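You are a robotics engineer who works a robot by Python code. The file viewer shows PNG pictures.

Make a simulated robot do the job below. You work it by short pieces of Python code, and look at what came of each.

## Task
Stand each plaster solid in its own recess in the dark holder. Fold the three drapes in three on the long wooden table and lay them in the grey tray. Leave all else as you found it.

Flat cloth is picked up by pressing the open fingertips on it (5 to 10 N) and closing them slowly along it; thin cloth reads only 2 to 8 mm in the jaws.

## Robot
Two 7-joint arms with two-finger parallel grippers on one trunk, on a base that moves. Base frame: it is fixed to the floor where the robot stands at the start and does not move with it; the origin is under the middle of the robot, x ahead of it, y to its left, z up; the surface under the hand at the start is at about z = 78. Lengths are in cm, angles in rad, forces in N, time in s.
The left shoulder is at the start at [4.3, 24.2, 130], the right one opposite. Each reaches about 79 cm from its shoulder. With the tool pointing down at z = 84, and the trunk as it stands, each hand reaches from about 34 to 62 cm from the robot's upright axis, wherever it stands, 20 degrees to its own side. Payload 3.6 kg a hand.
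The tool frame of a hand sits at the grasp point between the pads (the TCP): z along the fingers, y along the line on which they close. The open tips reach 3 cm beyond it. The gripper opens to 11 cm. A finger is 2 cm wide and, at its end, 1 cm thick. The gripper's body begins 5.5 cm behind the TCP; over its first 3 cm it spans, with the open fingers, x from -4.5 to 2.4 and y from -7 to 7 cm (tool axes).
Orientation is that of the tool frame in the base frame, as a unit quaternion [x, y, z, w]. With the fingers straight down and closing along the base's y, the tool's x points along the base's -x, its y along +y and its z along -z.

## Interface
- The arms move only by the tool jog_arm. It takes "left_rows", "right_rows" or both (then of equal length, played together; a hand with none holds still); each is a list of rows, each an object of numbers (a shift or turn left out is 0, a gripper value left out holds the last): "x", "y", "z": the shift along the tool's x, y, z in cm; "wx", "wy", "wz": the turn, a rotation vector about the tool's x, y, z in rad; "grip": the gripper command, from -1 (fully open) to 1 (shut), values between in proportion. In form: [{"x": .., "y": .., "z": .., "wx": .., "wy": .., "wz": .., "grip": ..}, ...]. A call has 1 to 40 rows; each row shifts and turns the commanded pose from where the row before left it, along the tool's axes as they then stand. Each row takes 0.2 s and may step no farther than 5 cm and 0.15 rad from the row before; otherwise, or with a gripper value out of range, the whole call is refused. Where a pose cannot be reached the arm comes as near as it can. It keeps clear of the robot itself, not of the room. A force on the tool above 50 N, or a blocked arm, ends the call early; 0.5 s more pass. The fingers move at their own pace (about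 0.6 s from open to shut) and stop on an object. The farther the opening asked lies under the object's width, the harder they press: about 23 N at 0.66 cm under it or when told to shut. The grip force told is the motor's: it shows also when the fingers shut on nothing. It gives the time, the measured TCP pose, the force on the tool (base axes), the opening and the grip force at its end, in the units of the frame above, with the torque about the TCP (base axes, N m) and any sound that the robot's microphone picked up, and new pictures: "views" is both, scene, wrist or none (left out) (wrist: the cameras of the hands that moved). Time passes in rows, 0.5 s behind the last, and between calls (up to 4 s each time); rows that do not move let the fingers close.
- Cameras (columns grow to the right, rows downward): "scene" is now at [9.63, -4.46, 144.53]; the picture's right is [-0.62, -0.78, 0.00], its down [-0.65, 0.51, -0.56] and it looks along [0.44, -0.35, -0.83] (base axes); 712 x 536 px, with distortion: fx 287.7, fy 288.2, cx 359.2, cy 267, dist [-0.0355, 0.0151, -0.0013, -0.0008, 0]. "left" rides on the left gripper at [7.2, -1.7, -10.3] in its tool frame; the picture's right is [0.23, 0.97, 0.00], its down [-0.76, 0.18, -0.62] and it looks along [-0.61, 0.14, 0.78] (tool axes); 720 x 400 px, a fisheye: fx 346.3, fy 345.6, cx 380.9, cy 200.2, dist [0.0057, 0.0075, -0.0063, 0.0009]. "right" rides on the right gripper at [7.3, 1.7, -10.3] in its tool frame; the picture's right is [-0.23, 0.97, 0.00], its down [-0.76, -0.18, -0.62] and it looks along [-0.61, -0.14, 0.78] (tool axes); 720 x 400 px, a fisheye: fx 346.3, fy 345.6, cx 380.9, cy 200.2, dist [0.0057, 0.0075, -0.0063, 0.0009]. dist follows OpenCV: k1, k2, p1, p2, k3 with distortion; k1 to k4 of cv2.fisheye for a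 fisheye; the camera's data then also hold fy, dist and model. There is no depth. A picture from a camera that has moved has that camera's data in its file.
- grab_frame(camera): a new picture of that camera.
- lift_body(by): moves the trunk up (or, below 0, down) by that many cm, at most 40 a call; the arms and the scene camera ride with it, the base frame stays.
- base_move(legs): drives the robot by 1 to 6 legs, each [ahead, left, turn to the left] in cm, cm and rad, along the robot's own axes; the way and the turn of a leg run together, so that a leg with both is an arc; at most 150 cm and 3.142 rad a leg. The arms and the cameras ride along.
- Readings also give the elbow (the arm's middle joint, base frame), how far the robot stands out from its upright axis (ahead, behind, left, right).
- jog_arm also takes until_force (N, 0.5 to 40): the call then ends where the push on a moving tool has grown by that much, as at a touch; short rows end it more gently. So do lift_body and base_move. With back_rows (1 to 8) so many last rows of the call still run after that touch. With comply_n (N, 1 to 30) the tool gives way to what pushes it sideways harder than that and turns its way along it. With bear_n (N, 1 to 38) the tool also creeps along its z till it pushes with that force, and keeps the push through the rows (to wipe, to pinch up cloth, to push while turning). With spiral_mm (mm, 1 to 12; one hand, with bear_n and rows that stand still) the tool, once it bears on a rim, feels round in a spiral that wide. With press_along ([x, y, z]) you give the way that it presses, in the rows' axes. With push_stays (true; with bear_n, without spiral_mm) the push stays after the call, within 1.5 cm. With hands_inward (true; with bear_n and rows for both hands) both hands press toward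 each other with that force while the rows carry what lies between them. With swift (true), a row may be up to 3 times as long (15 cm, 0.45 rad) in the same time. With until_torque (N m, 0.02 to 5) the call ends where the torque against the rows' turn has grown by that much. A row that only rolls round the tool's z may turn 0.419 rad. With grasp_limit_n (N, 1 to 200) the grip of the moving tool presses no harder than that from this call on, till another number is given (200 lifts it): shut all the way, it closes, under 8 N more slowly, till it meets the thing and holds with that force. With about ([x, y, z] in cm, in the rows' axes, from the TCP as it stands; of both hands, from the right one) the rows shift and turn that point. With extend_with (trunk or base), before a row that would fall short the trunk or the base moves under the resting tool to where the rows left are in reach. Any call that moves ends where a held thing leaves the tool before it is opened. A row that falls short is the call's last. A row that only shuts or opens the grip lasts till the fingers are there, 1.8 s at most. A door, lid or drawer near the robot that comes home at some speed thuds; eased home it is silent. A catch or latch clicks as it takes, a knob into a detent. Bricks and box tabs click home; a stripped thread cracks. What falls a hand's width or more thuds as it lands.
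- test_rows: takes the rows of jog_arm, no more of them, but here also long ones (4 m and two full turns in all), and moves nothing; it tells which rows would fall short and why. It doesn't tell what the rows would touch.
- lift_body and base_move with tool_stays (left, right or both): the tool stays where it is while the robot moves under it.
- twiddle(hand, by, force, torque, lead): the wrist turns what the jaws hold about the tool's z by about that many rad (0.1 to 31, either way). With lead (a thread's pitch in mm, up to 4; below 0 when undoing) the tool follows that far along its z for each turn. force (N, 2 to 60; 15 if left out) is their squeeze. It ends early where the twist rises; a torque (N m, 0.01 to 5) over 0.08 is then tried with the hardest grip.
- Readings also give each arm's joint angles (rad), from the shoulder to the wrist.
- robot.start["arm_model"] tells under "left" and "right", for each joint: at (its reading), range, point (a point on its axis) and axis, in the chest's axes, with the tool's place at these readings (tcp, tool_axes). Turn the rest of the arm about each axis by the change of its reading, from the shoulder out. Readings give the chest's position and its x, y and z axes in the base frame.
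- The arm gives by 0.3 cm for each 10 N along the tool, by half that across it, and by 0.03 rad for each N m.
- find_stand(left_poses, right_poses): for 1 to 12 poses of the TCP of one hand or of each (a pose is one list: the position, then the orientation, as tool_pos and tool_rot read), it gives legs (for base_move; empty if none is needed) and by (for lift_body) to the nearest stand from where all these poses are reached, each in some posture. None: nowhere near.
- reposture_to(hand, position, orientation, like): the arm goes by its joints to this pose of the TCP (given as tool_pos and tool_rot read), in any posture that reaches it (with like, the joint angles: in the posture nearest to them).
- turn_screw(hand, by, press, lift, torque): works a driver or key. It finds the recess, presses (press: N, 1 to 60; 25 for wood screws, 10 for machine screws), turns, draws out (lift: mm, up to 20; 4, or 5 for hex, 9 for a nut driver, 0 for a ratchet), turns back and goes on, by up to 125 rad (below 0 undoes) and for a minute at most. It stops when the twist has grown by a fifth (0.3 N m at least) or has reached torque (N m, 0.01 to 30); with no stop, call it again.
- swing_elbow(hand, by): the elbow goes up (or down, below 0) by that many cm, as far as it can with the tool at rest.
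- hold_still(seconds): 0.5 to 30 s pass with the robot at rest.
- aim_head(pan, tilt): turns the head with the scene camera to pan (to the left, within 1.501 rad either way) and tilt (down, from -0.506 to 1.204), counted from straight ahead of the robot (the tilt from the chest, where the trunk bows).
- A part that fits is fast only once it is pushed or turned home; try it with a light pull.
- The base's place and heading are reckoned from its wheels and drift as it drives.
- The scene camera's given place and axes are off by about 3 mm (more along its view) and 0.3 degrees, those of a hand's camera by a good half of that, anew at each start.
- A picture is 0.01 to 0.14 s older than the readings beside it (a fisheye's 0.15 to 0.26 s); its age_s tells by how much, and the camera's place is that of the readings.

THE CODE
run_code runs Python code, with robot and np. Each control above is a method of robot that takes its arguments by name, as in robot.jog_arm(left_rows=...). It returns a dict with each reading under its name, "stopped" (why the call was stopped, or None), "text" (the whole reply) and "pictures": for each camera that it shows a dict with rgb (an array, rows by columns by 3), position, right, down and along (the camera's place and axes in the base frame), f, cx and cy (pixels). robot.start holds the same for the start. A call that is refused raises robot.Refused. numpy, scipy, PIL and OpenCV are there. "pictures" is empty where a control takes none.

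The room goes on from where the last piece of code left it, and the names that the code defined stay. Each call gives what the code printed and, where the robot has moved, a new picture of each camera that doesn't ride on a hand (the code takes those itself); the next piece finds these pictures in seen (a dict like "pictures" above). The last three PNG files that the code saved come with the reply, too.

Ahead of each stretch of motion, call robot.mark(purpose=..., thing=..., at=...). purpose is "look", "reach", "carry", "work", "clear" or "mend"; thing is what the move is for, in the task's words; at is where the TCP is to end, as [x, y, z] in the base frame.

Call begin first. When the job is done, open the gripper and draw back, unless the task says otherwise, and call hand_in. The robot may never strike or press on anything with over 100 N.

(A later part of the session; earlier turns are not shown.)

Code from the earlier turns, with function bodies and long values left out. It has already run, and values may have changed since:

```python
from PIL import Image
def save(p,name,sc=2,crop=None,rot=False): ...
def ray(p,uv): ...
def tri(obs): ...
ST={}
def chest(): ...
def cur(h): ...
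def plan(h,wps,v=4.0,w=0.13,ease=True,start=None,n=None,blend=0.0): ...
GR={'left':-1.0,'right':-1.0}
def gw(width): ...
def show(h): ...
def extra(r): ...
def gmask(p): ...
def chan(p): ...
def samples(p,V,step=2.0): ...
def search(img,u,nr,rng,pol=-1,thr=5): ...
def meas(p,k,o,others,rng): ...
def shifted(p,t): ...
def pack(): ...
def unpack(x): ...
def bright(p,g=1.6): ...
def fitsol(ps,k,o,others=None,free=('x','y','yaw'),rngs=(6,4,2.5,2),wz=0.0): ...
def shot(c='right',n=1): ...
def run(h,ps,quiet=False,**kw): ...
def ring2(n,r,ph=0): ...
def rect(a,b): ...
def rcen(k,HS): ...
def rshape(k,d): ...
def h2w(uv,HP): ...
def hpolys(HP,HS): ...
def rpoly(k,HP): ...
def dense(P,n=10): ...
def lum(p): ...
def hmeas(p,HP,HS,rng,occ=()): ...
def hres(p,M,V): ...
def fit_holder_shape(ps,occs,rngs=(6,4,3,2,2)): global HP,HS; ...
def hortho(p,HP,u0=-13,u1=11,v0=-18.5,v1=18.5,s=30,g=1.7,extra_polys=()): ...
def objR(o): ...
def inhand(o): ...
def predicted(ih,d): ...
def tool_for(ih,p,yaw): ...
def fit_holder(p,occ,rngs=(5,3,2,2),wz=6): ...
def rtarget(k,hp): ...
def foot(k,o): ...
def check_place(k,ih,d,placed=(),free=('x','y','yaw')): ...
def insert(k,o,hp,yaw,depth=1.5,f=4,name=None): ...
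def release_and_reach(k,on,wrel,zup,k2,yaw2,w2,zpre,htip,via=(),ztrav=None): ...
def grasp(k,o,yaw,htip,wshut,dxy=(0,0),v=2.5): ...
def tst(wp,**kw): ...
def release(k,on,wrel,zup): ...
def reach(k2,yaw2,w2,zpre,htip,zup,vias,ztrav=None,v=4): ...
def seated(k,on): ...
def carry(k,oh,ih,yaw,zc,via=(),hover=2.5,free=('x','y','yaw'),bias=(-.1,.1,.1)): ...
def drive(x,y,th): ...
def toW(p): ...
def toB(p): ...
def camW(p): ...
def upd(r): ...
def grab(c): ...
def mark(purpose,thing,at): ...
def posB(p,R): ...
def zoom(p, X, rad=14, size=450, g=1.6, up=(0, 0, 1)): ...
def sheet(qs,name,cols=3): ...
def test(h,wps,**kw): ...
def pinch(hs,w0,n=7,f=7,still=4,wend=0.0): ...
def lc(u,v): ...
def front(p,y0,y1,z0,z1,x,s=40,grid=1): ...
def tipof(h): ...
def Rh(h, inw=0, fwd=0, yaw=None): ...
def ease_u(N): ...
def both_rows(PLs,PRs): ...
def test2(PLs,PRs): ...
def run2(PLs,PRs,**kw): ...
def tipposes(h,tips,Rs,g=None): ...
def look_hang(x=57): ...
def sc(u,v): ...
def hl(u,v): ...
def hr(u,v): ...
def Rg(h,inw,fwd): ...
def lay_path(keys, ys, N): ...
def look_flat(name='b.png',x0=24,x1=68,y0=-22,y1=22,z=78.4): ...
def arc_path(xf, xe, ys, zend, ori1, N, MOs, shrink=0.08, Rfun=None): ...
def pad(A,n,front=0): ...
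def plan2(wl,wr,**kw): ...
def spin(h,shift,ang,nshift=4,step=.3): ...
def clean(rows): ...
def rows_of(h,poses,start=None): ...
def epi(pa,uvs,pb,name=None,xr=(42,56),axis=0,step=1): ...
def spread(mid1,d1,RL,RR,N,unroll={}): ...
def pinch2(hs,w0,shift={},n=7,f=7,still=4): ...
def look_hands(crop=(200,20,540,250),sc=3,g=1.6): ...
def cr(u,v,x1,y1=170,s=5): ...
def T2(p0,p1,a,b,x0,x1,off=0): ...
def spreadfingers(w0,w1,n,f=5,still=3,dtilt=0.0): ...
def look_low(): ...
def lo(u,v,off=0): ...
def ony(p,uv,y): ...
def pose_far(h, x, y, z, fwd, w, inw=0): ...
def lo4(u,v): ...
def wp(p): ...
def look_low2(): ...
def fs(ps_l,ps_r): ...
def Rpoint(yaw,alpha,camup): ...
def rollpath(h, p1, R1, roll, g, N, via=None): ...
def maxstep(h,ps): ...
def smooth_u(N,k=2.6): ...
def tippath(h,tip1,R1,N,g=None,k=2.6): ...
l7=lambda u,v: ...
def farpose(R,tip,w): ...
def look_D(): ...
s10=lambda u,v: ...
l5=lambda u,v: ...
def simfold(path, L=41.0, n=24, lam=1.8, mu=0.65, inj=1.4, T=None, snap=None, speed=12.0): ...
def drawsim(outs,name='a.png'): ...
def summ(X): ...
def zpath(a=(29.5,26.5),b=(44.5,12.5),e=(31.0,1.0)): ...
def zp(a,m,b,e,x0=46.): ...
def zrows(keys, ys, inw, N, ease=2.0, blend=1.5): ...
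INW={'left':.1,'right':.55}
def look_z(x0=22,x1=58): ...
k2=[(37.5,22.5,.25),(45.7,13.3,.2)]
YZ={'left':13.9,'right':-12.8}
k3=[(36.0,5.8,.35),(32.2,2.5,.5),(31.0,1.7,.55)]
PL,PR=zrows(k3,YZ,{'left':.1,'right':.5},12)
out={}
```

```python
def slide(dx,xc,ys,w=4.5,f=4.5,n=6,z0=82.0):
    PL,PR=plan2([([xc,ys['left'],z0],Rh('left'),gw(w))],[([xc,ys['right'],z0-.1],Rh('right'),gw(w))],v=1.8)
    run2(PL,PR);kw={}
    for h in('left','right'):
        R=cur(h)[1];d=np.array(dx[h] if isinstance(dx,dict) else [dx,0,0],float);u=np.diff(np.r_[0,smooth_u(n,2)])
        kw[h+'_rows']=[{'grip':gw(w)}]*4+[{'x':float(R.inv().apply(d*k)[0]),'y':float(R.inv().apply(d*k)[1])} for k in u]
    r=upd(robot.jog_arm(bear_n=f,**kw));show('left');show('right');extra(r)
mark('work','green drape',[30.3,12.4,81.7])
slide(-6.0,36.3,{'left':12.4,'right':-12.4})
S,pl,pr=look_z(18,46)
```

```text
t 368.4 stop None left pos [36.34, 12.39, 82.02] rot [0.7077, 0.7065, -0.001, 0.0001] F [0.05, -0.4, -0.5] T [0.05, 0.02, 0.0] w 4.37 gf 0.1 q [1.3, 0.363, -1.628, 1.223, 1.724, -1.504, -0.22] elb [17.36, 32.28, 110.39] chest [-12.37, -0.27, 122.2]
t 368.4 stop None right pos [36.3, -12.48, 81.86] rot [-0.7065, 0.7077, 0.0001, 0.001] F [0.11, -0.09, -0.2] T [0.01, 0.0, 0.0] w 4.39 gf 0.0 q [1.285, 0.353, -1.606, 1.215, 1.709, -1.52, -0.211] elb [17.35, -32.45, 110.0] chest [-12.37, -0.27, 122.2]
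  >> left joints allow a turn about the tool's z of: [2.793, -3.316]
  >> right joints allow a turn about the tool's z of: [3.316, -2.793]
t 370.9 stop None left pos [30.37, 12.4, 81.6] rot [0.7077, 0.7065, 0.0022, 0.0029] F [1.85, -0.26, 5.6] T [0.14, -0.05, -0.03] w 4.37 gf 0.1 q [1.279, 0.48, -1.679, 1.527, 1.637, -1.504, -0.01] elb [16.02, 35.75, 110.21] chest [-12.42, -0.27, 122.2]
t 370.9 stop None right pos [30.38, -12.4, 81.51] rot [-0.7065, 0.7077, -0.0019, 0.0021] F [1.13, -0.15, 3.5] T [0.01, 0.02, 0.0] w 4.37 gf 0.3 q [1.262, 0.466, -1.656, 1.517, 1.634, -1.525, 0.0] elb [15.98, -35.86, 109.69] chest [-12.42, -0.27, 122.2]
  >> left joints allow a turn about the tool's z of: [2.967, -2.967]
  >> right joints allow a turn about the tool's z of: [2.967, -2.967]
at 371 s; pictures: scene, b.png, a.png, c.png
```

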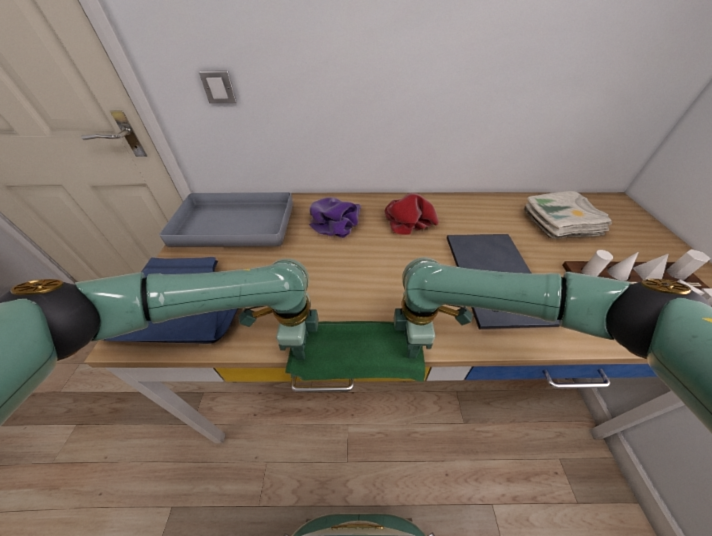

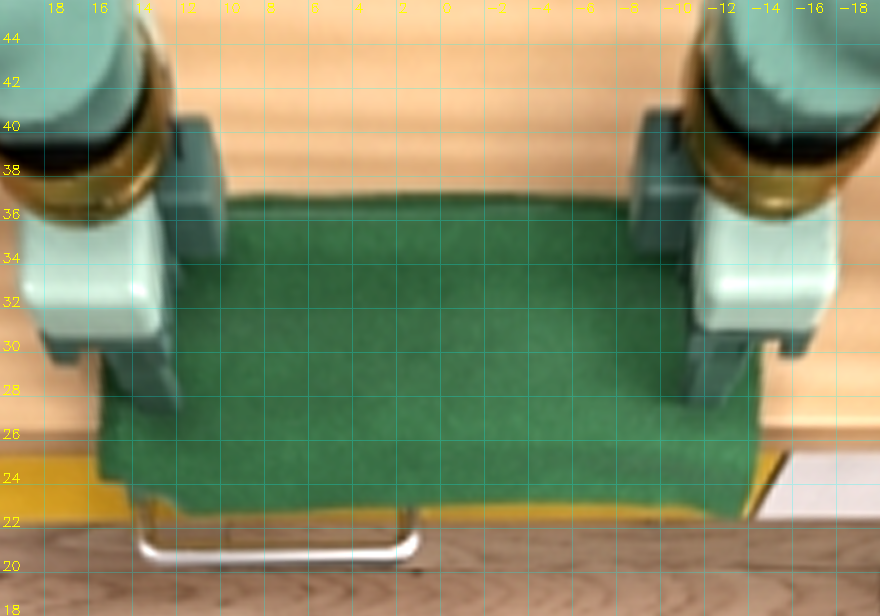

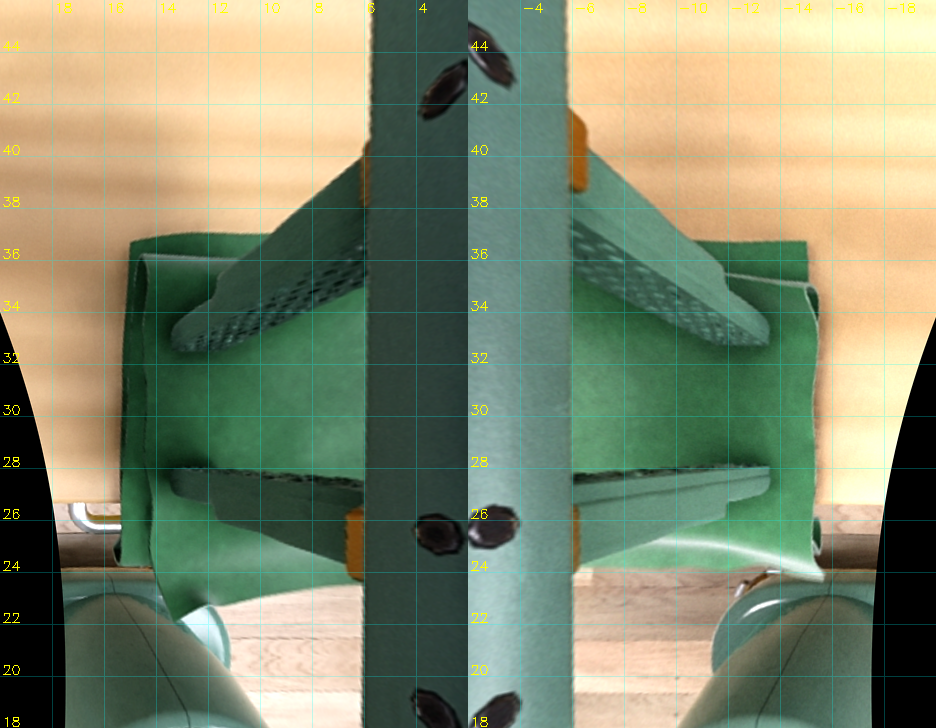

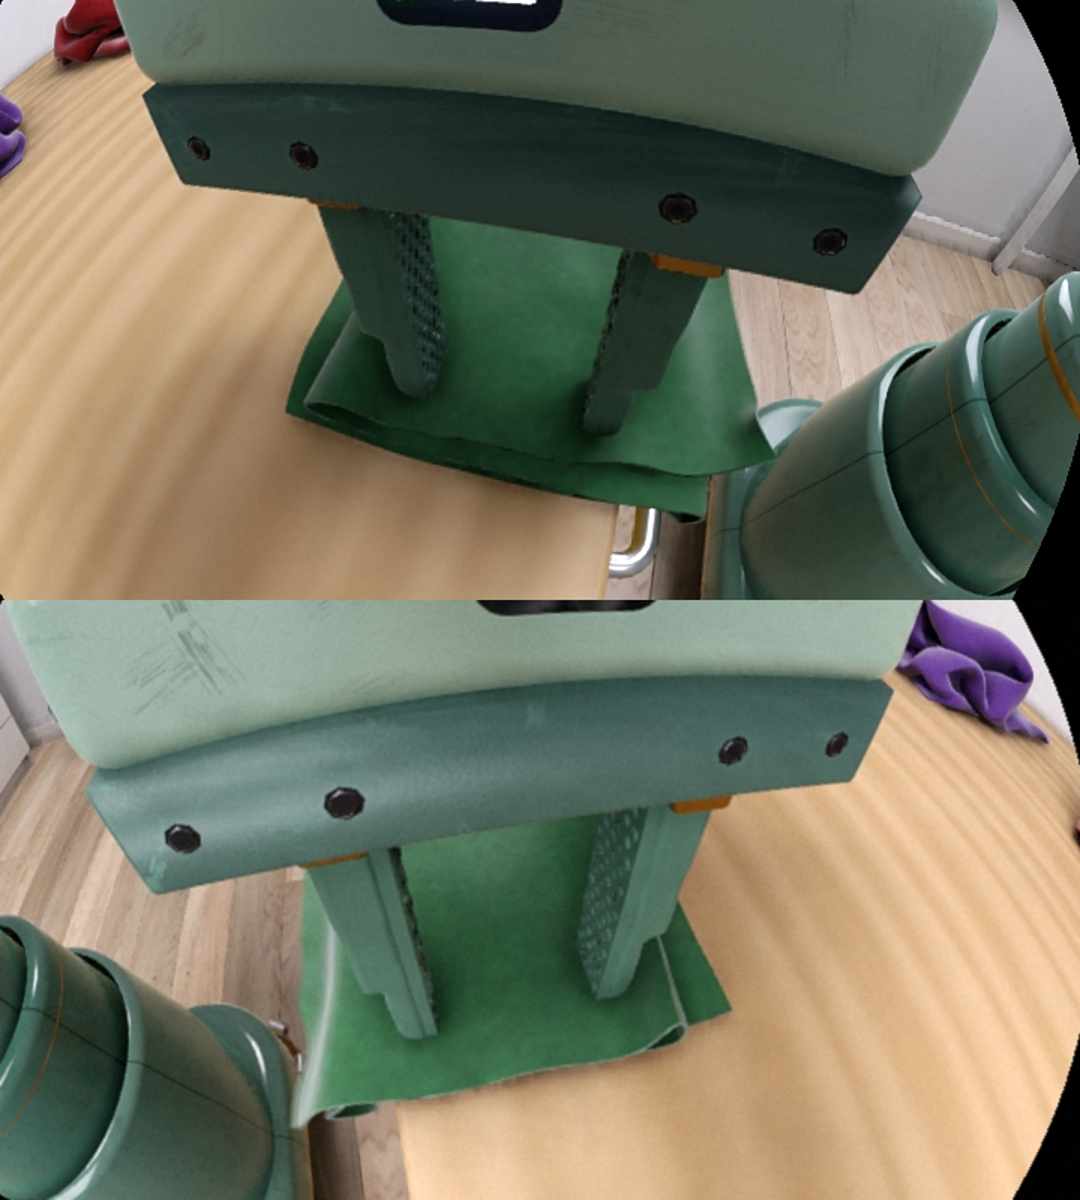

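```python
def tp(h,tip,inw,fwd,w): R=Rh(h,inw,fwd);return (np.array(tip,float)-R.apply([0,0,3]),R,gw(w))
def to_edge(ys,xt=20.3,zt=78.0,f=1.35,w=5.5):
    W={h:[tp(h,[29.5,ys[h],82.5],0,.08,4.5),tp(h,[24.5,ys[h],84.5],0,.5,5),tp(h,[19.5,ys[h],81.5],0,1.05,w),tp(h,[xt,ys[h],zt],0,f,w)] for h in ys}
    return plan2(W['left'],W['right'],v=3,w=.125,blend=.8)
YG={'left':12.2,'right':-12.4}
PL,PR=to_edge(YG);print(maxstep('left',PL))
if test2(PL,PR):
    mark('reach','green drape',PL[-1][0]);run2(PL,PR)
    S=shot('scene',5);pl=shot('left',3);pr=shot('right',3)
    save(bright(S,1.8),'b.png',6,crop=(270,310,450,420))
    Image.fromarray(np.vstack([np.rot90(bright(pl,1.6)['rgb'][0:300,160:600],1),np.rot90(bright(pr,1.6)['rgb'][0:300,160:600],-1)]).reshape(2,440,300,3).transpose(1,0,2,3).reshape(440,600,3)).resize((1500,1100),Image.LANCZOS).save('c.png')
```

```text
(np.float64(0.11464319005331675), np.float64(2.305539203693287))
14 rows: every row is in reach
t 375.4 stop None left pos [17.36, 12.23, 78.52] rot [0.5544, 0.5533, 0.4396, 0.4395] F [0.03, -0.2, -0.4] T [0.02, -0.04, 0.03] w 5.38 gf 0.1 q [0.775, 0.466, -2.124, 1.798, -0.051, -2.199, 1.312] elb [6.02, 35.75, 98.2] chest [-12.42, -0.26, 122.25]
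t 375.4 stop None right pos [17.32, -12.52, 78.5] rot [-0.5558, 0.5518, -0.4391, 0.4403] F [-0.37, -1.06, -0.5] T [0.01, -0.08, 0.13] w 5.38 gf 0.1 q [0.763, 0.468, -2.108, 1.798, -0.073, -2.18, 1.29] elb [5.76, -36.3, 98.01] chest [-12.42, -0.26, 122.25]
  >> left joints allow a turn about the tool's z of: [5.061, -2.618]
  >> right joints allow a turn about the tool's z of: [2.618, -4.887]
at 375 s; pictures: scene, b.png, c.png
```

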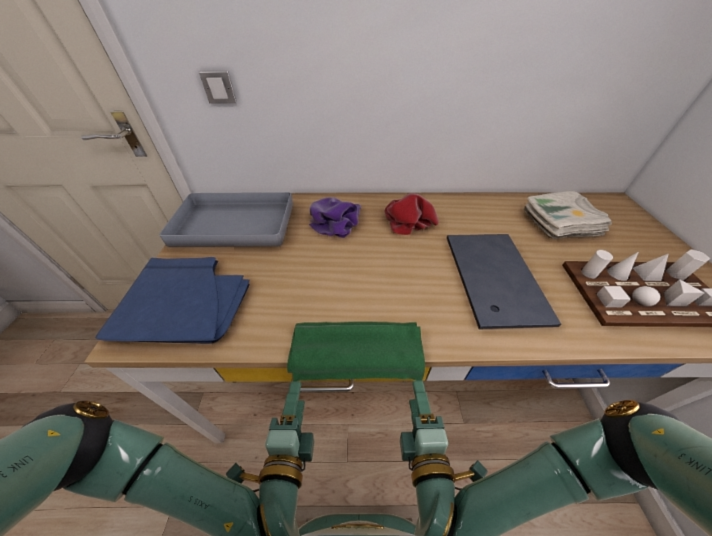

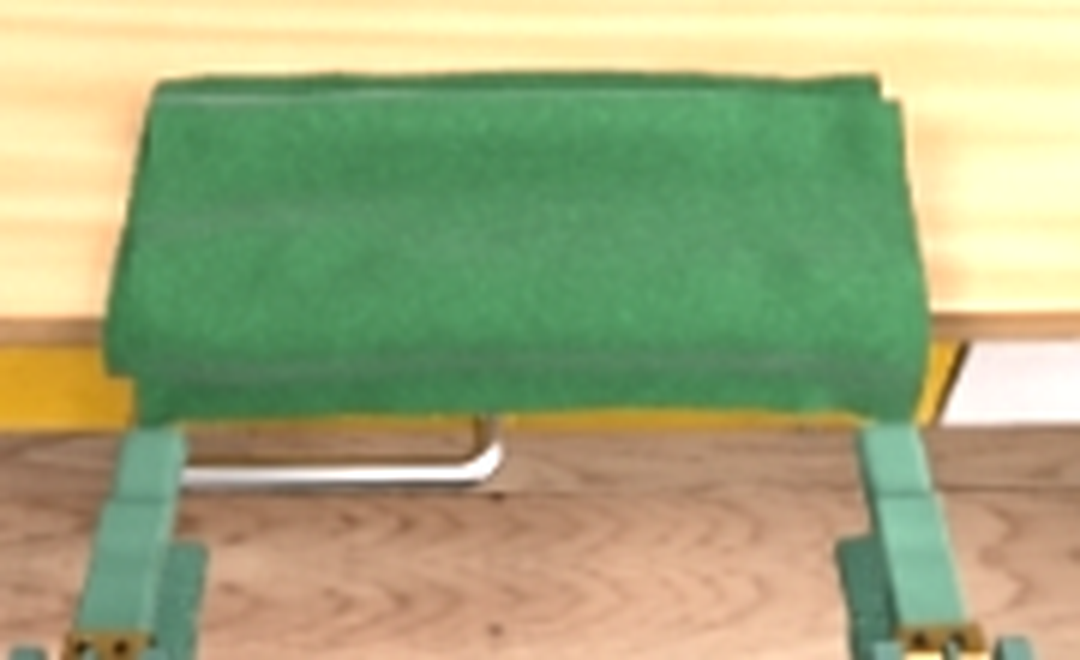

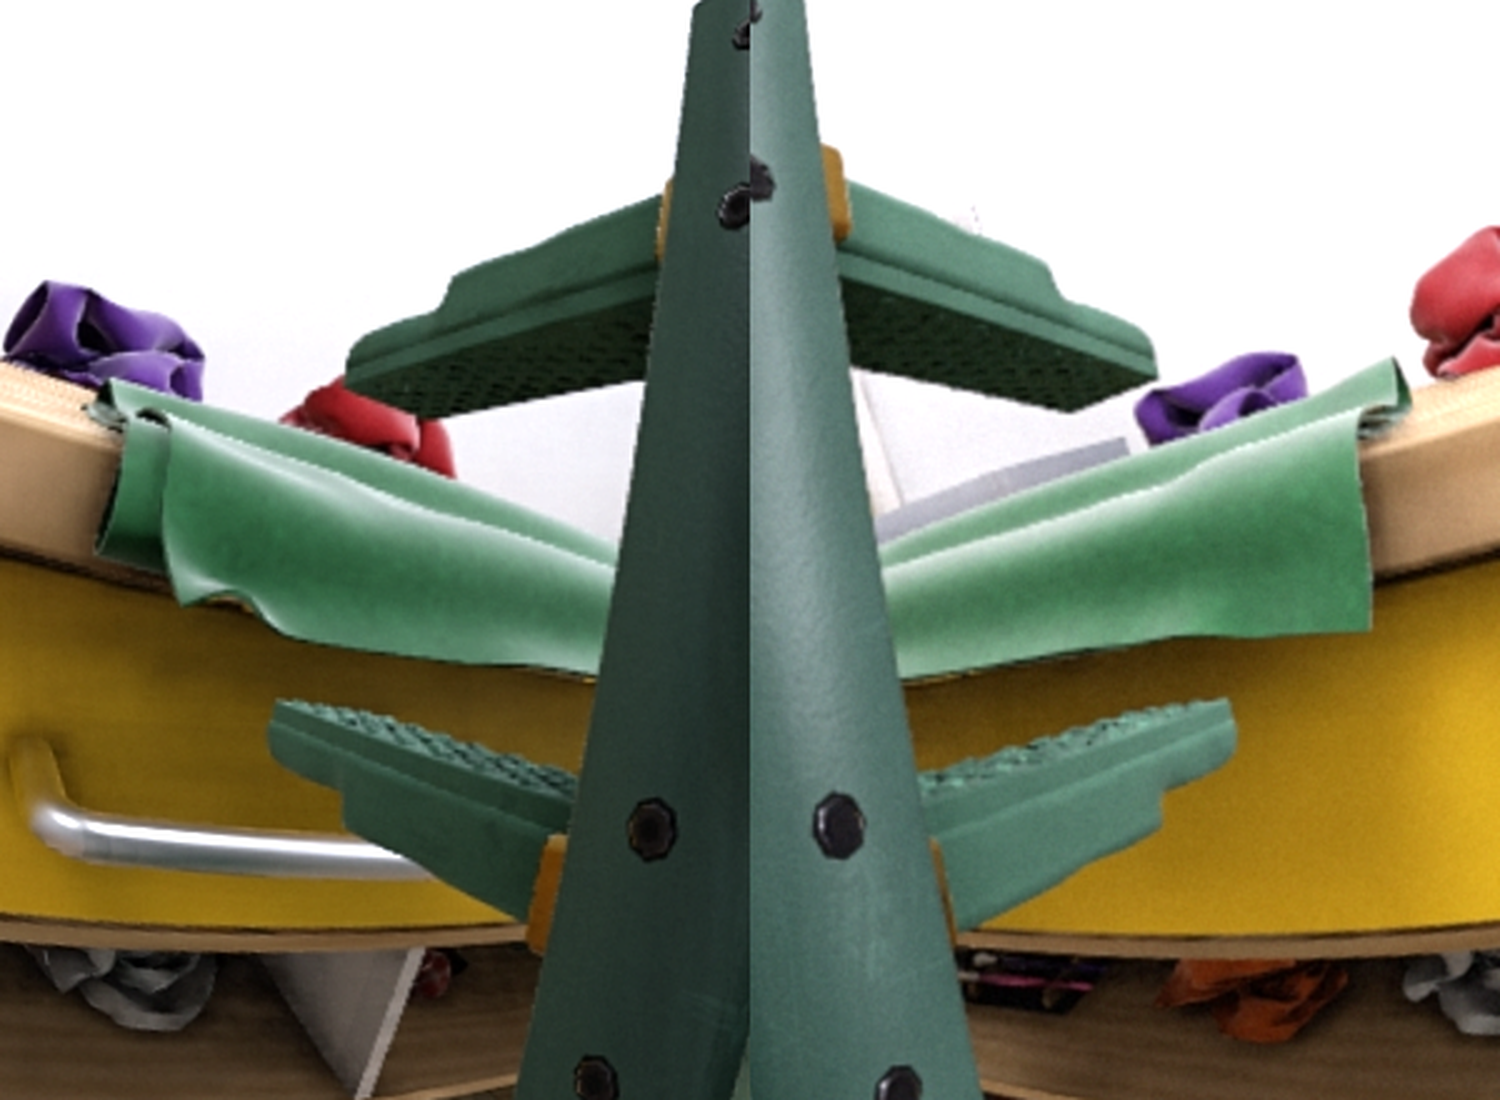

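```python
def eL(u,v): return (160+439.5-v/2.5+.3,u/2.5-.3)     # c.png (left half) -> left camera
def eR(u,v): return (160+v/2.5-.3,299.5-(u-750)/2.5+.3)
b6=lambda u,v:(270+u/6-.42,310+v/6-.42)
print('left fold',tri([(S,b6(107,374)),(pl,eL(99,553))]))
print('left corner',tri([(S,b6(135,420)),(pl,eL(183,603))]))
print('right corner',tri([(S,b6(914,425)),(pr,eR(1371,628))]))
for y in(12,10): print([ony(pl,eL(u,v),y).round(2) for u,v in((240,598),(290,635),(400,650))])
print([ony(pr,eR(u,v),-12.4).round(2) for u,v in((1300,632),(1230,637),(1180,637))])
def onx(p,uv,x): d=ray(p,uv)[0];return p['position']+d*(x-p['position'][0])/d[0]
print('table edge',onx(pl,eL(60,420),26.7).round(2),onx(pl,eL(60,562),26.7).round(2),onx(pr,eR(1450,408),26.7).round(2),onx(pr,eR(1450,562),26.7).round(2))
```

```text
left fold (array([25.48 , 15.631, 75.796]), [array([0.3, 0.1]), array([ 1. , -1.1])])
left corner (array([23.723, 14.189, 75.6  ]), [array([1. , 0.6]), array([ 3.3, -4. ])])
right corner (array([ 24.267, -14.706,  74.562]), [array([ 1.7, -0.9]), array([4.6, 6.4])])
[array([25.55, 12.  , 75.47]), array([22.37, 12.  , 75.59]), array([18.33, 12.  , 76.65])]
[array([30.54, 10.  , 74.47]), array([26.52, 10.  , 74.62]), array([21.39, 10.  , 75.95])]
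[array([ 27.37, -12.4 ,  74.19]), array([ 23.15, -12.4 ,  75.43]), array([ 21.  , -12.4 ,  76.13])]
table edge [26.7  17.03 78.21] [26.7  16.15 75.11] [ 26.7  -17.67  78.55] [ 26.7  -16.71  75.22]
at 375 s; pictures: none, as the robot has not moved
```

```python
def lowpose(h,x,y,z,fwd,w):
    R=Rh(h,0,fwd);yd=R.apply([0,1,0]);yd=yd*np.sign(yd[2]);return (np.array([x,y,z])+yd*w/2-R.apply([0,0,3]),R,gw(w))
K=[(20.4,74.9,1.42,6),(22.0,74.3,1.5,6.2),(24.2,74.1,1.5,6.4),(25.7,74.1,1.5,6.4),(26.15,74.4,1.5,6.2),(26.15,75.2,1.5,5.6),(26.0,76.0,1.5,5),(25.4,76.8,1.5,4.2),(24.8,77.5,1.5,3.5),(24.6,77.9,1.5,3),(25.2,78.0,1.5,3),(25.9,78.0,1.5,3),(26.2,78.0,1.5,3)]
PL=[lowpose('left',x,YG['left'],z,f,w) for x,z,f,w in K];PR=[lowpose('right',x,YG['right'],z,f,w) for x,z,f,w in K]
def look_e():
    S=shot('scene',5);pl=shot('left',3);pr=shot('right',3)
    save(bright(S,1.8),'b.png',6,crop=(270,310,450,420))
    Image.fromarray(np.hstack([np.rot90(bright(pl,1.6)['rgb'][0:300,160:600],1),np.rot90(bright(pr,1.6)['rgb'][0:300,160:600],-1)])).resize((1500,1100),Image.LANCZOS).save('c.png');return S,pl,pr
if test2(PL,PR):
    mark('reach','green drape',PL[-1][0]);run2(PL,PR);S,pl,pr=look_e()
```

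```text
13 rows: every row is in reach
t 378.5 stop None left pos [23.26, 12.18, 79.73] rot [0.5165, 0.5156, 0.4843, 0.4825] F [-0.35, 0.36, -0.8] T [0.0, -0.09, -0.05] w 2.96 gf 0.2 q [0.862, 0.417, -2.131, 1.646, -0.094, -2.162, 1.372] elb [8.43, 34.22, 99.2] chest [-12.41, -0.26, 122.2]
t 378.5 stop None right pos [23.3, -12.37, 79.76] rot [-0.5159, 0.5187, -0.4818, 0.4824] F [-0.15, -0.42, -0.5] T [-0.03, -0.07, 0.06] w 2.99 gf 0.0 q [0.852, 0.417, -2.11, 1.648, -0.108, -2.145, 1.351] elb [8.17, -34.79, 99.1] chest [-12.41, -0.26, 122.2]
  >> left joints allow a turn about the tool's z of: [4.887, -2.269]
  >> right joints allow a turn about the tool's z of: [2.269, -4.887]
at 378 s; pictures: scene, b.png, c.png
```

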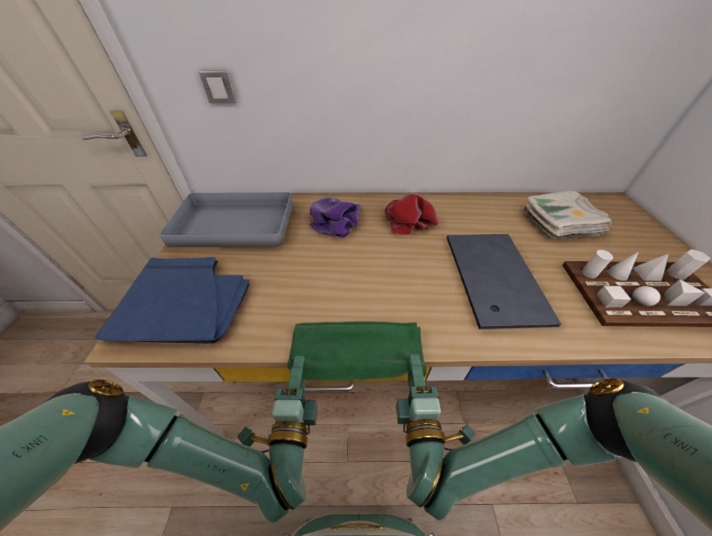

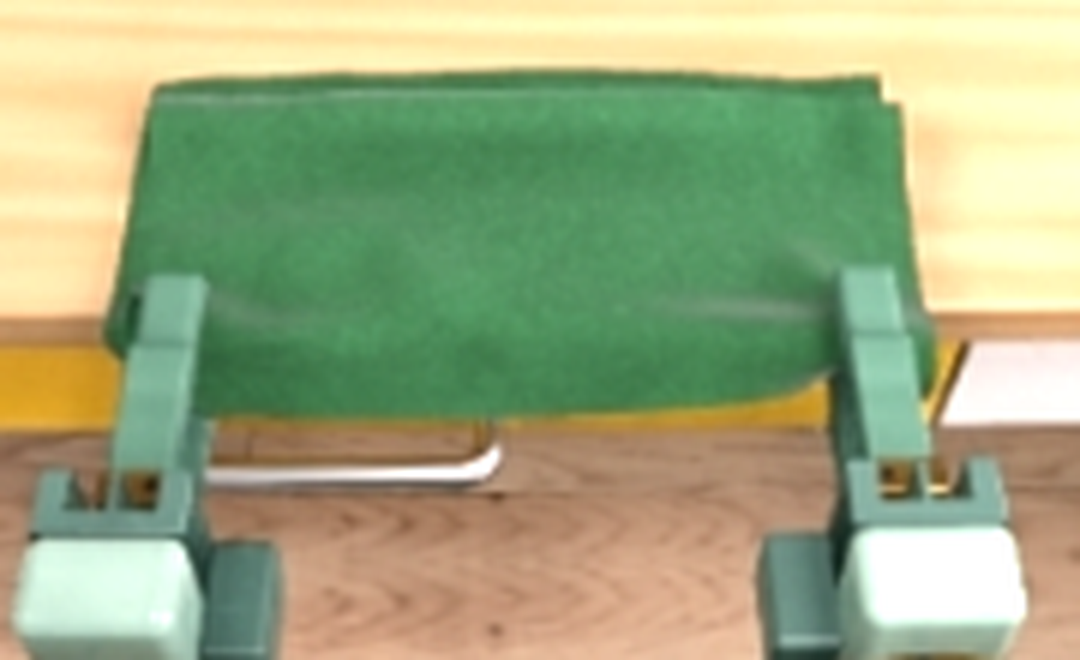

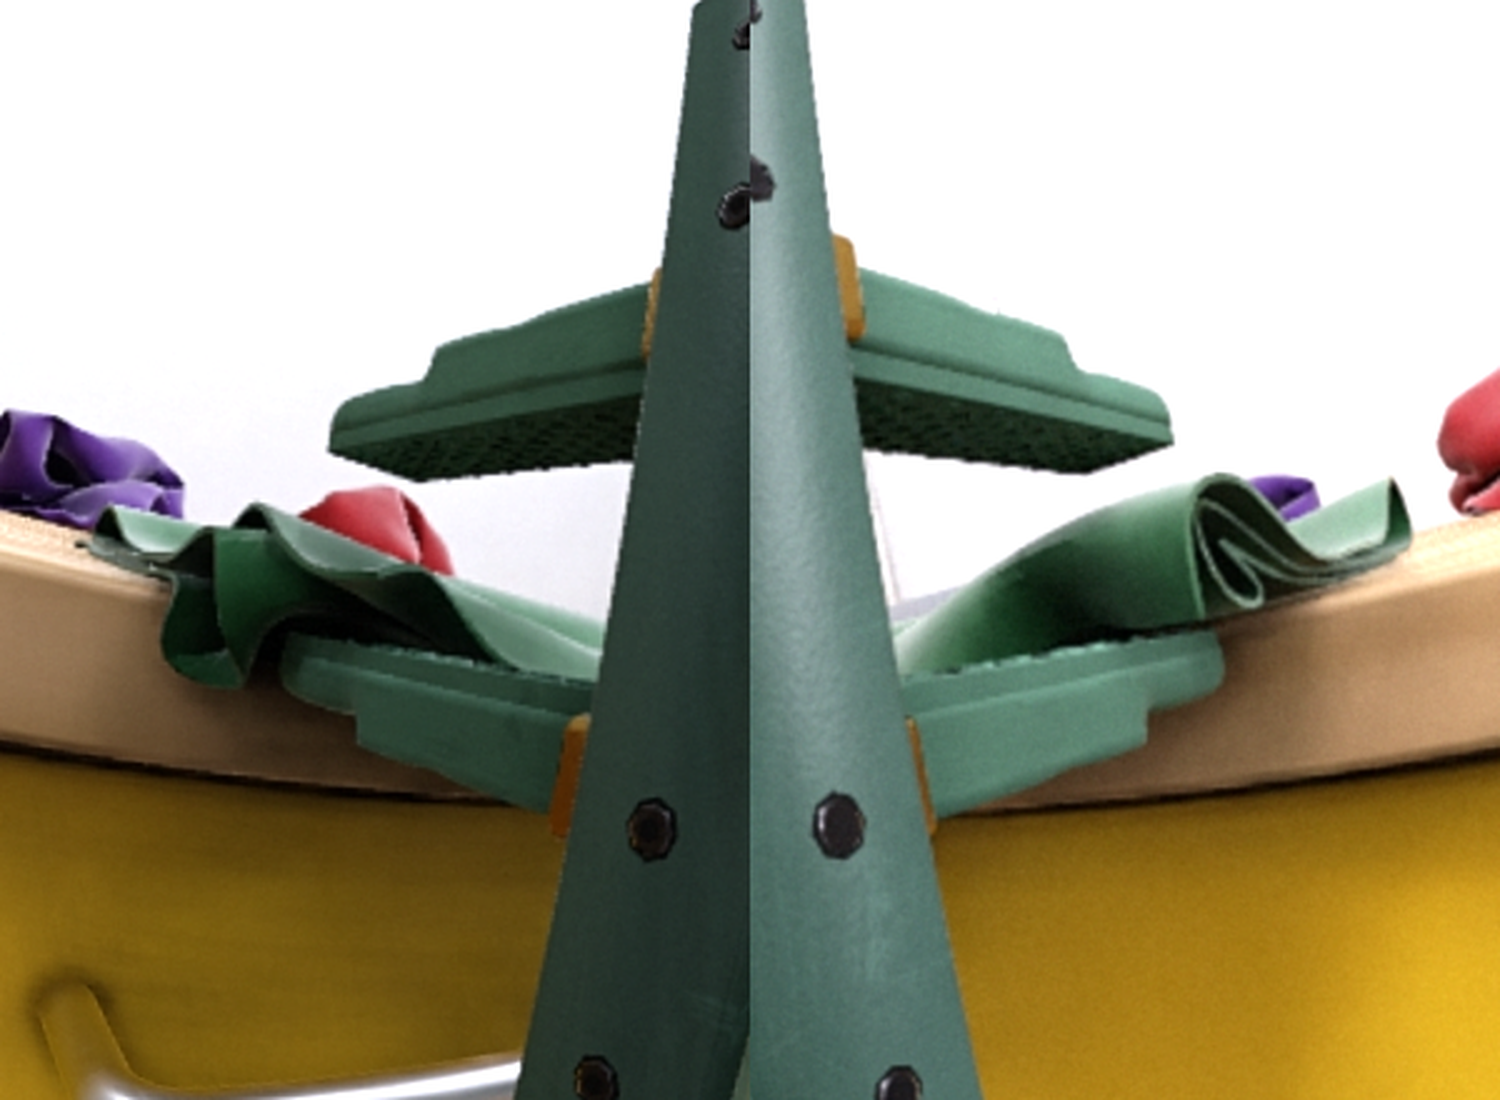

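```python
K=[(25.9,78.05,1.5,3),(25.3,78.1,1.5,2.8),(24.8,78.15,1.5,2.6),(24.6,78.2,1.5,2.5)]
PL=[lowpose('left',x,YG['left'],z,f,w) for x,z,f,w in K];PR=[lowpose('right',x,YG['right'],z,f,w) for x,z,f,w in K]
mark('mend','green drape',PL[-1][0]);run2(PL,PR);S,pl,pr=look_e()
Image.fromarray(np.vstack([np.rot90(bright(pl,2.2)['rgb'][30:230,300:460],1),np.rot90(bright(pr,2.2)['rgb'][30:230,300:460],-1)])).resize((900,1440),Image.LANCZOS).save('c.png')
```

```text
t 379.8 stop None left pos [21.74, 12.15, 79.71] rot [0.5192, 0.5187, 0.481, 0.4796] F [-0.24, 0.27, 0.1] T [-0.0, 0.03, -0.04] w 2.55 gf 0.0 q [0.831, 0.429, -2.122, 1.677, -0.105, -2.19, 1.363] elb [7.57, 34.62, 98.82] chest [-12.4, -0.27, 122.2]
t 379.8 stop None right pos [21.72, -12.47, 79.61] rot [-0.5197, 0.5164, -0.483, 0.4795] F [0.09, -0.69, -0.6] T [-0.01, -0.07, 0.08] w 2.39 gf 0.0 q [0.815, 0.428, -2.103, 1.667, -0.126, -2.18, 1.342] elb [7.31, -35.08, 98.5] chest [-12.4, -0.27, 122.2]
  >> left joints allow a turn about the tool's z of: [5.061, -2.269]
  >> right joints allow a turn about the tool's z of: [2.269, -5.061]
at 380 s; pictures: scene, b.png, c.png
```

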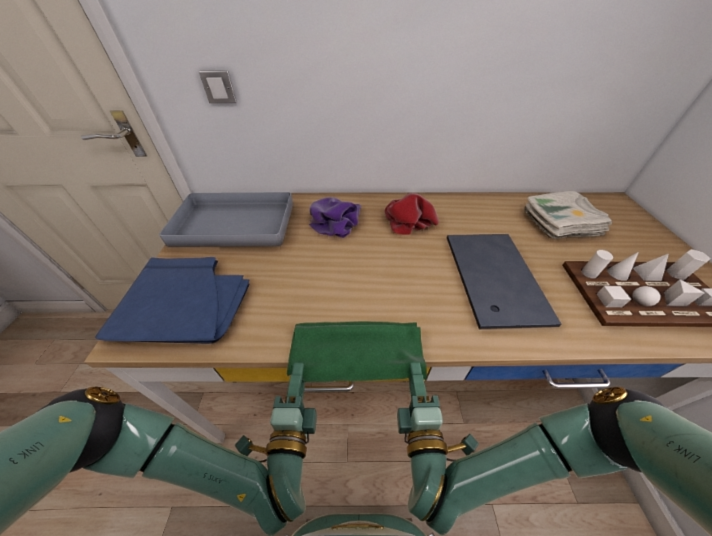

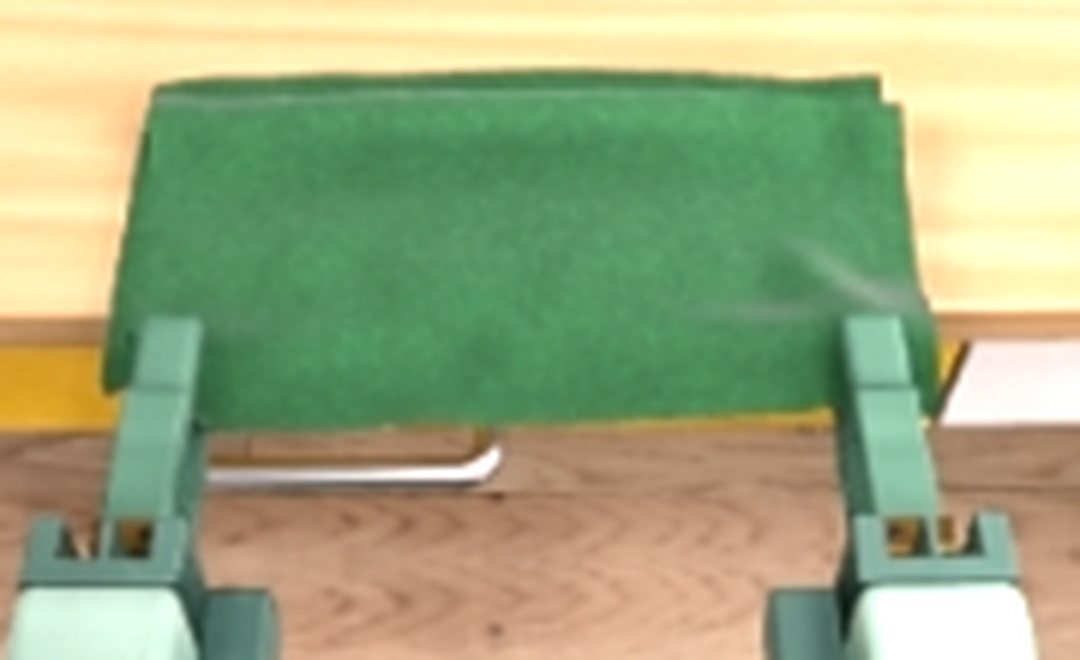

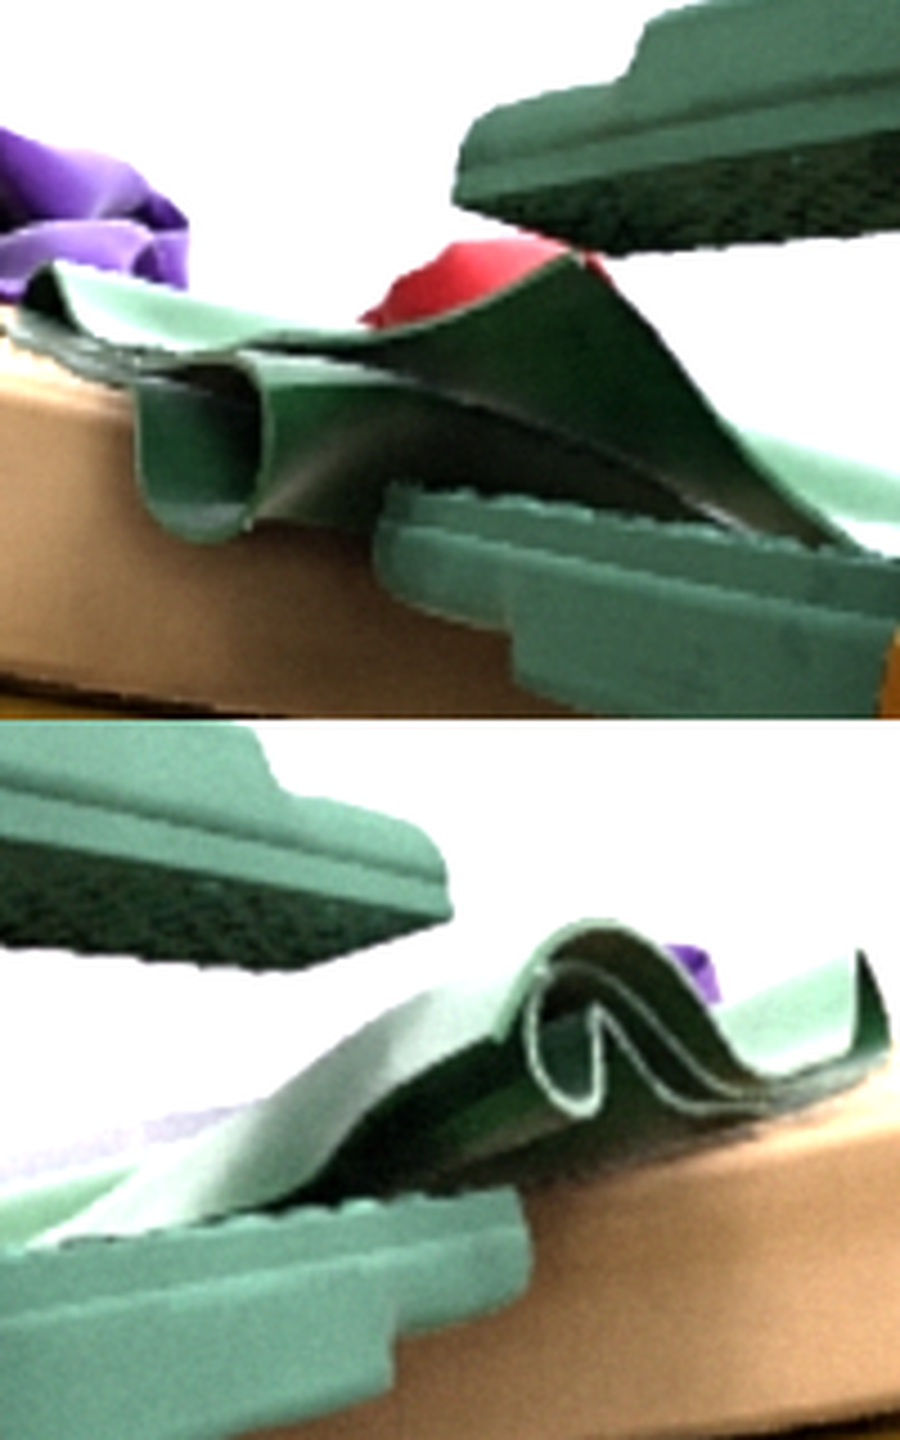

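```python
W={h:[lowpose(h,21.0,YG[h],78.0,1.5,3),tp(h,[19.8,YG[h],82],0,1.1,4),tp(h,[24.5,YG[h],84.8],0,.5,4.5),tp(h,[30.3,YG[h],83.0],0,.05,4.5),tp(h,[30.4,YG[h],82.0],0,0,4.5)] for h in YG}
PL,PR=plan2(W['left'],W['right'],v=2.6,w=.13,blend=.7);print(maxstep('left',PL))
if test2(PL,PR):
    mark('mend','green drape',PL[-1][0]);run2(PL,PR);S,pl,pr=look_z(18,46)
```

```text
(np.float64(0.12418394277043979), np.float64(2.0086503598890983))
15 rows: every row is in reach
t 383.3 stop None left pos [30.41, 12.28, 84.97] rot [0.7077, 0.7065, -0.0007, 0.0041] F [0.24, -0.27, -0.3] T [0.04, 0.05, -0.01] w 4.34 gf 0.0 q [1.361, 0.504, -1.696, 1.597, 1.719, -1.541, 0.033] elb [16.53, 36.41, 112.48] chest [-12.43, -0.27, 122.29]
t 383.3 stop None right pos [30.37, -12.35, 85.06] rot [-0.7065, 0.7077, 0.0013, 0.0049] F [0.04, -0.3, -0.2] T [0.03, 0.0, 0.0] w 4.39 gf 0.1 q [1.33, 0.497, -1.653, 1.597, 1.709, -1.578, 0.049] elb [16.4, -36.71, 111.78] chest [-12.43, -0.27, 122.29]
  >> left joints allow a turn about the tool's z of: [2.967, -2.967]
  >> right joints allow a turn about the tool's z of: [2.967, -2.967]
at 383 s; pictures: scene, b.png, a.png, c.png
```

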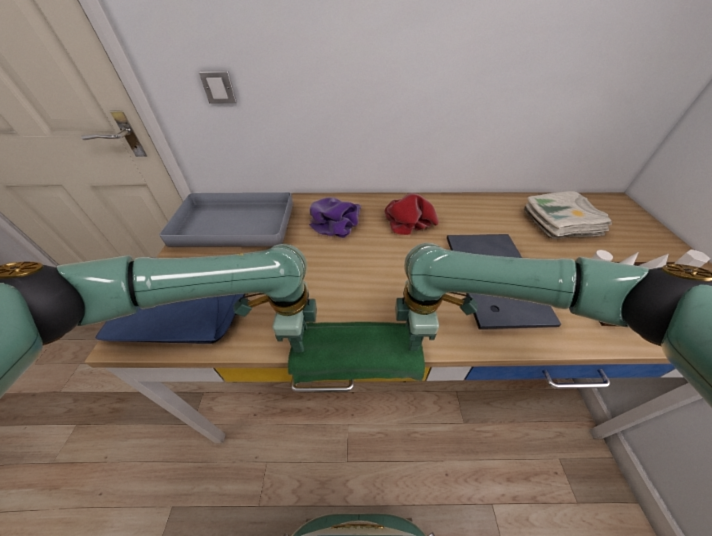

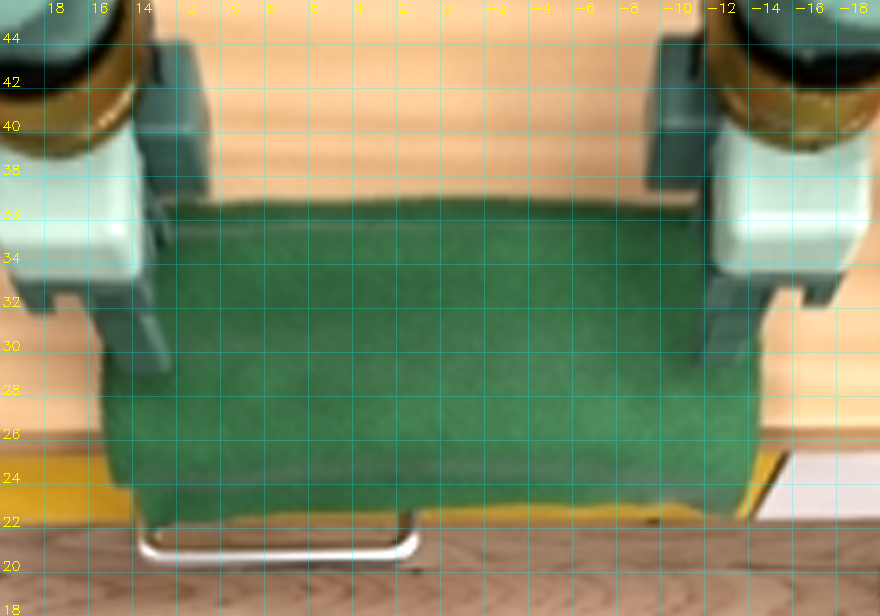

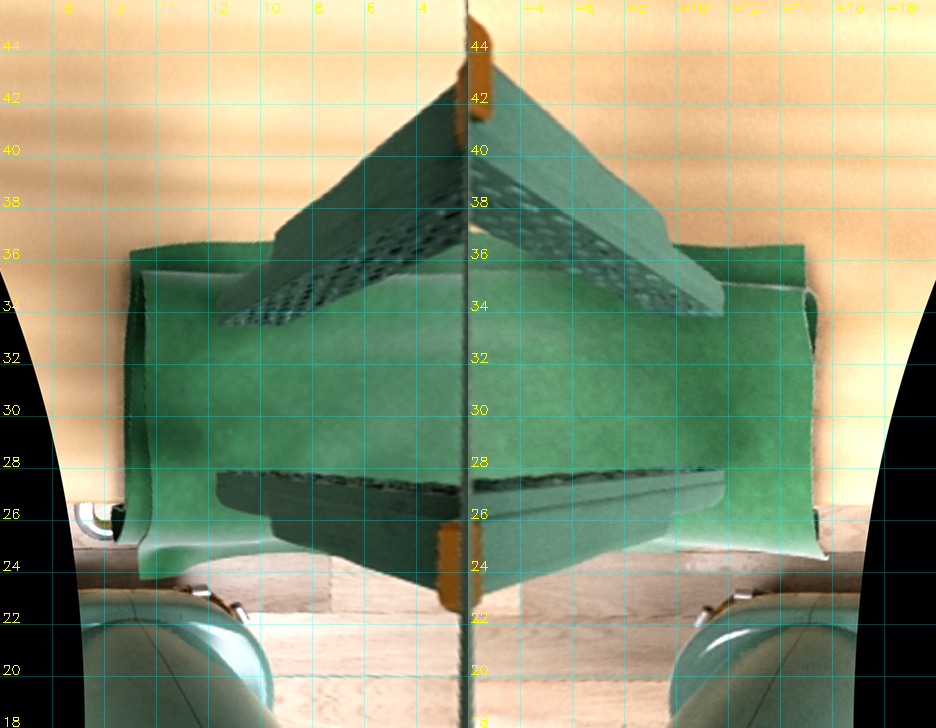

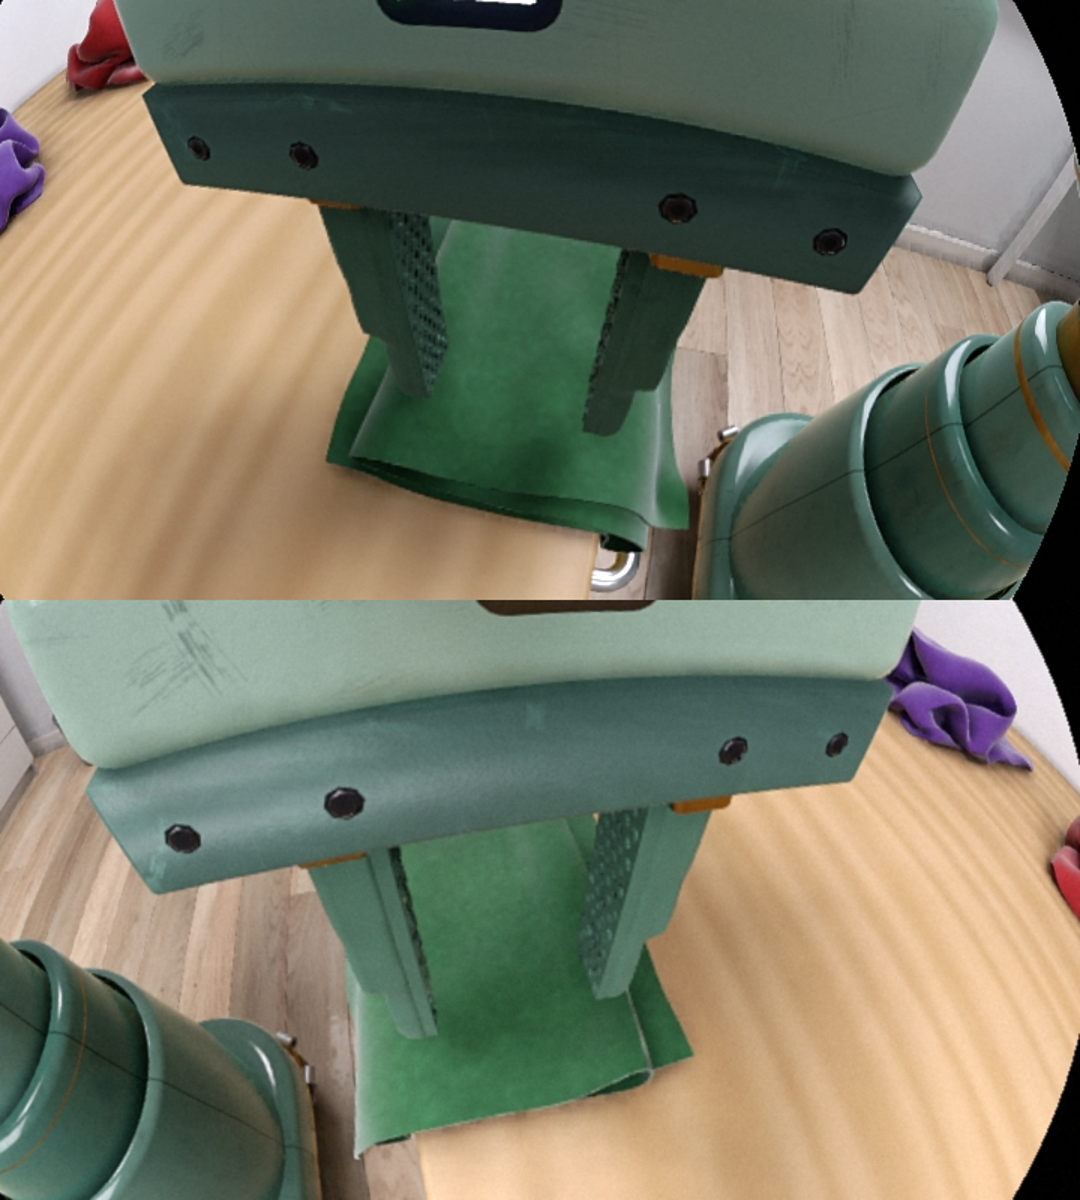

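```python
mark('mend','green drape',[37.9,12.3,81.7])
slide(7.5,30.4,{'left':12.3,'right':-12.4},n=7)
PL,PR=plan2([([37.6,12.3,84.0],Rh('left'),gw(4.5)),([32.5,12.3,85.5],Rh('left'),gw(5))],[([37.6,-12.4,84.0],Rh('right'),gw(4.5)),([32.5,-12.4,85.5],Rh('right'),gw(5))],v=2.2,blend=.5)
mark('reach','green drape',PL[-1][0]);run2(PL,PR);S,pl,pr=look_z(22,50)
```

```text
t 385.1 stop None left pos [30.38, 12.33, 81.94] rot [0.7077, 0.7065, -0.0002, -0.003] F [0.14, -0.28, -0.6] T [0.05, 0.04, -0.01] w 4.34 gf 0.0 q [1.304, 0.475, -1.703, 1.524, 1.665, -1.497, -0.01] elb [16.31, 35.57, 110.8] chest [-12.43, -0.27, 122.29]
t 385.1 stop None right pos [30.34, -12.41, 81.84] rot [-0.7065, 0.7077, -0.0009, 0.0011] F [0.24, -0.27, 0.3] T [0.03, 0.02, 0.0] w 4.39 gf 0.1 q [1.271, 0.468, -1.662, 1.524, 1.641, -1.527, 0.005] elb [16.11, -35.95, 110.0] chest [-12.43, -0.27, 122.29]
  >> left joints allow a turn about the tool's z of: [2.967, -2.967]
  >> right joints allow a turn about the tool's z of: [2.967, -2.967]
t 387.9 stop None left pos [37.84, 12.26, 81.64] rot [0.7077, 0.7065, -0.0001, -0.001] F [-1.23, 0.14, 4.7] T [0.08, -0.08, -0.01] w 4.42 gf 0.0 q [1.297, 0.309, -1.621, 1.101, 1.738, -1.496, -0.295] elb [17.69, 30.61, 110.29] chest [-12.52, -0.3, 122.3]
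t 387.9 stop None right pos [37.74, -12.36, 81.5] rot [-0.7065, 0.7077, 0.0, 0.0] F [-1.08, -0.24, 4.1] T [-0.04, 0.09, -0.01] w 4.39 gf 0.1 q [1.272, 0.302, -1.581, 1.098, 1.714, -1.518, -0.283] elb [17.55, -30.92, 109.68] chest [-12.52, -0.3, 122.3]
  >> left joints allow a turn about the tool's z of: [2.618, -3.316]
  >> right joints allow a turn about the tool's z of: [3.316, -2.618]
t 389.7 stop None left pos [32.53, 12.33, 85.33] rot [0.7057, 0.7085, 0.002, -0.0001] F [0.34, -0.26, -0.8] T [0.06, 0.06, -0.01] w 5.07 gf 0.0 q [1.356, 0.469, -1.66, 1.503, 1.744, -1.574, -0.017] elb [16.95, 35.46, 112.38] chest [-12.44, -0.28, 122.3]
t 389.7 stop None right pos [32.55, -12.46, 85.33] rot [-0.71, 0.7042, 0.0009, -0.0011] F [0.25, -0.37, -0.2] T [0.05, 0.03, 0.0] w 4.99 gf 0.1 q [1.328, 0.459, -1.614, 1.491, 1.742, -1.611, -0.024] elb [16.87, -35.65, 111.7] chest [-12.44, -0.28, 122.3]
  >> left joints allow a turn about the tool's z of: [2.967, -3.316]
  >> right joints allow a turn about the tool's z of: [3.316, -2.967]
at 390 s; pictures: scene, b.png, a.png, c.png
```

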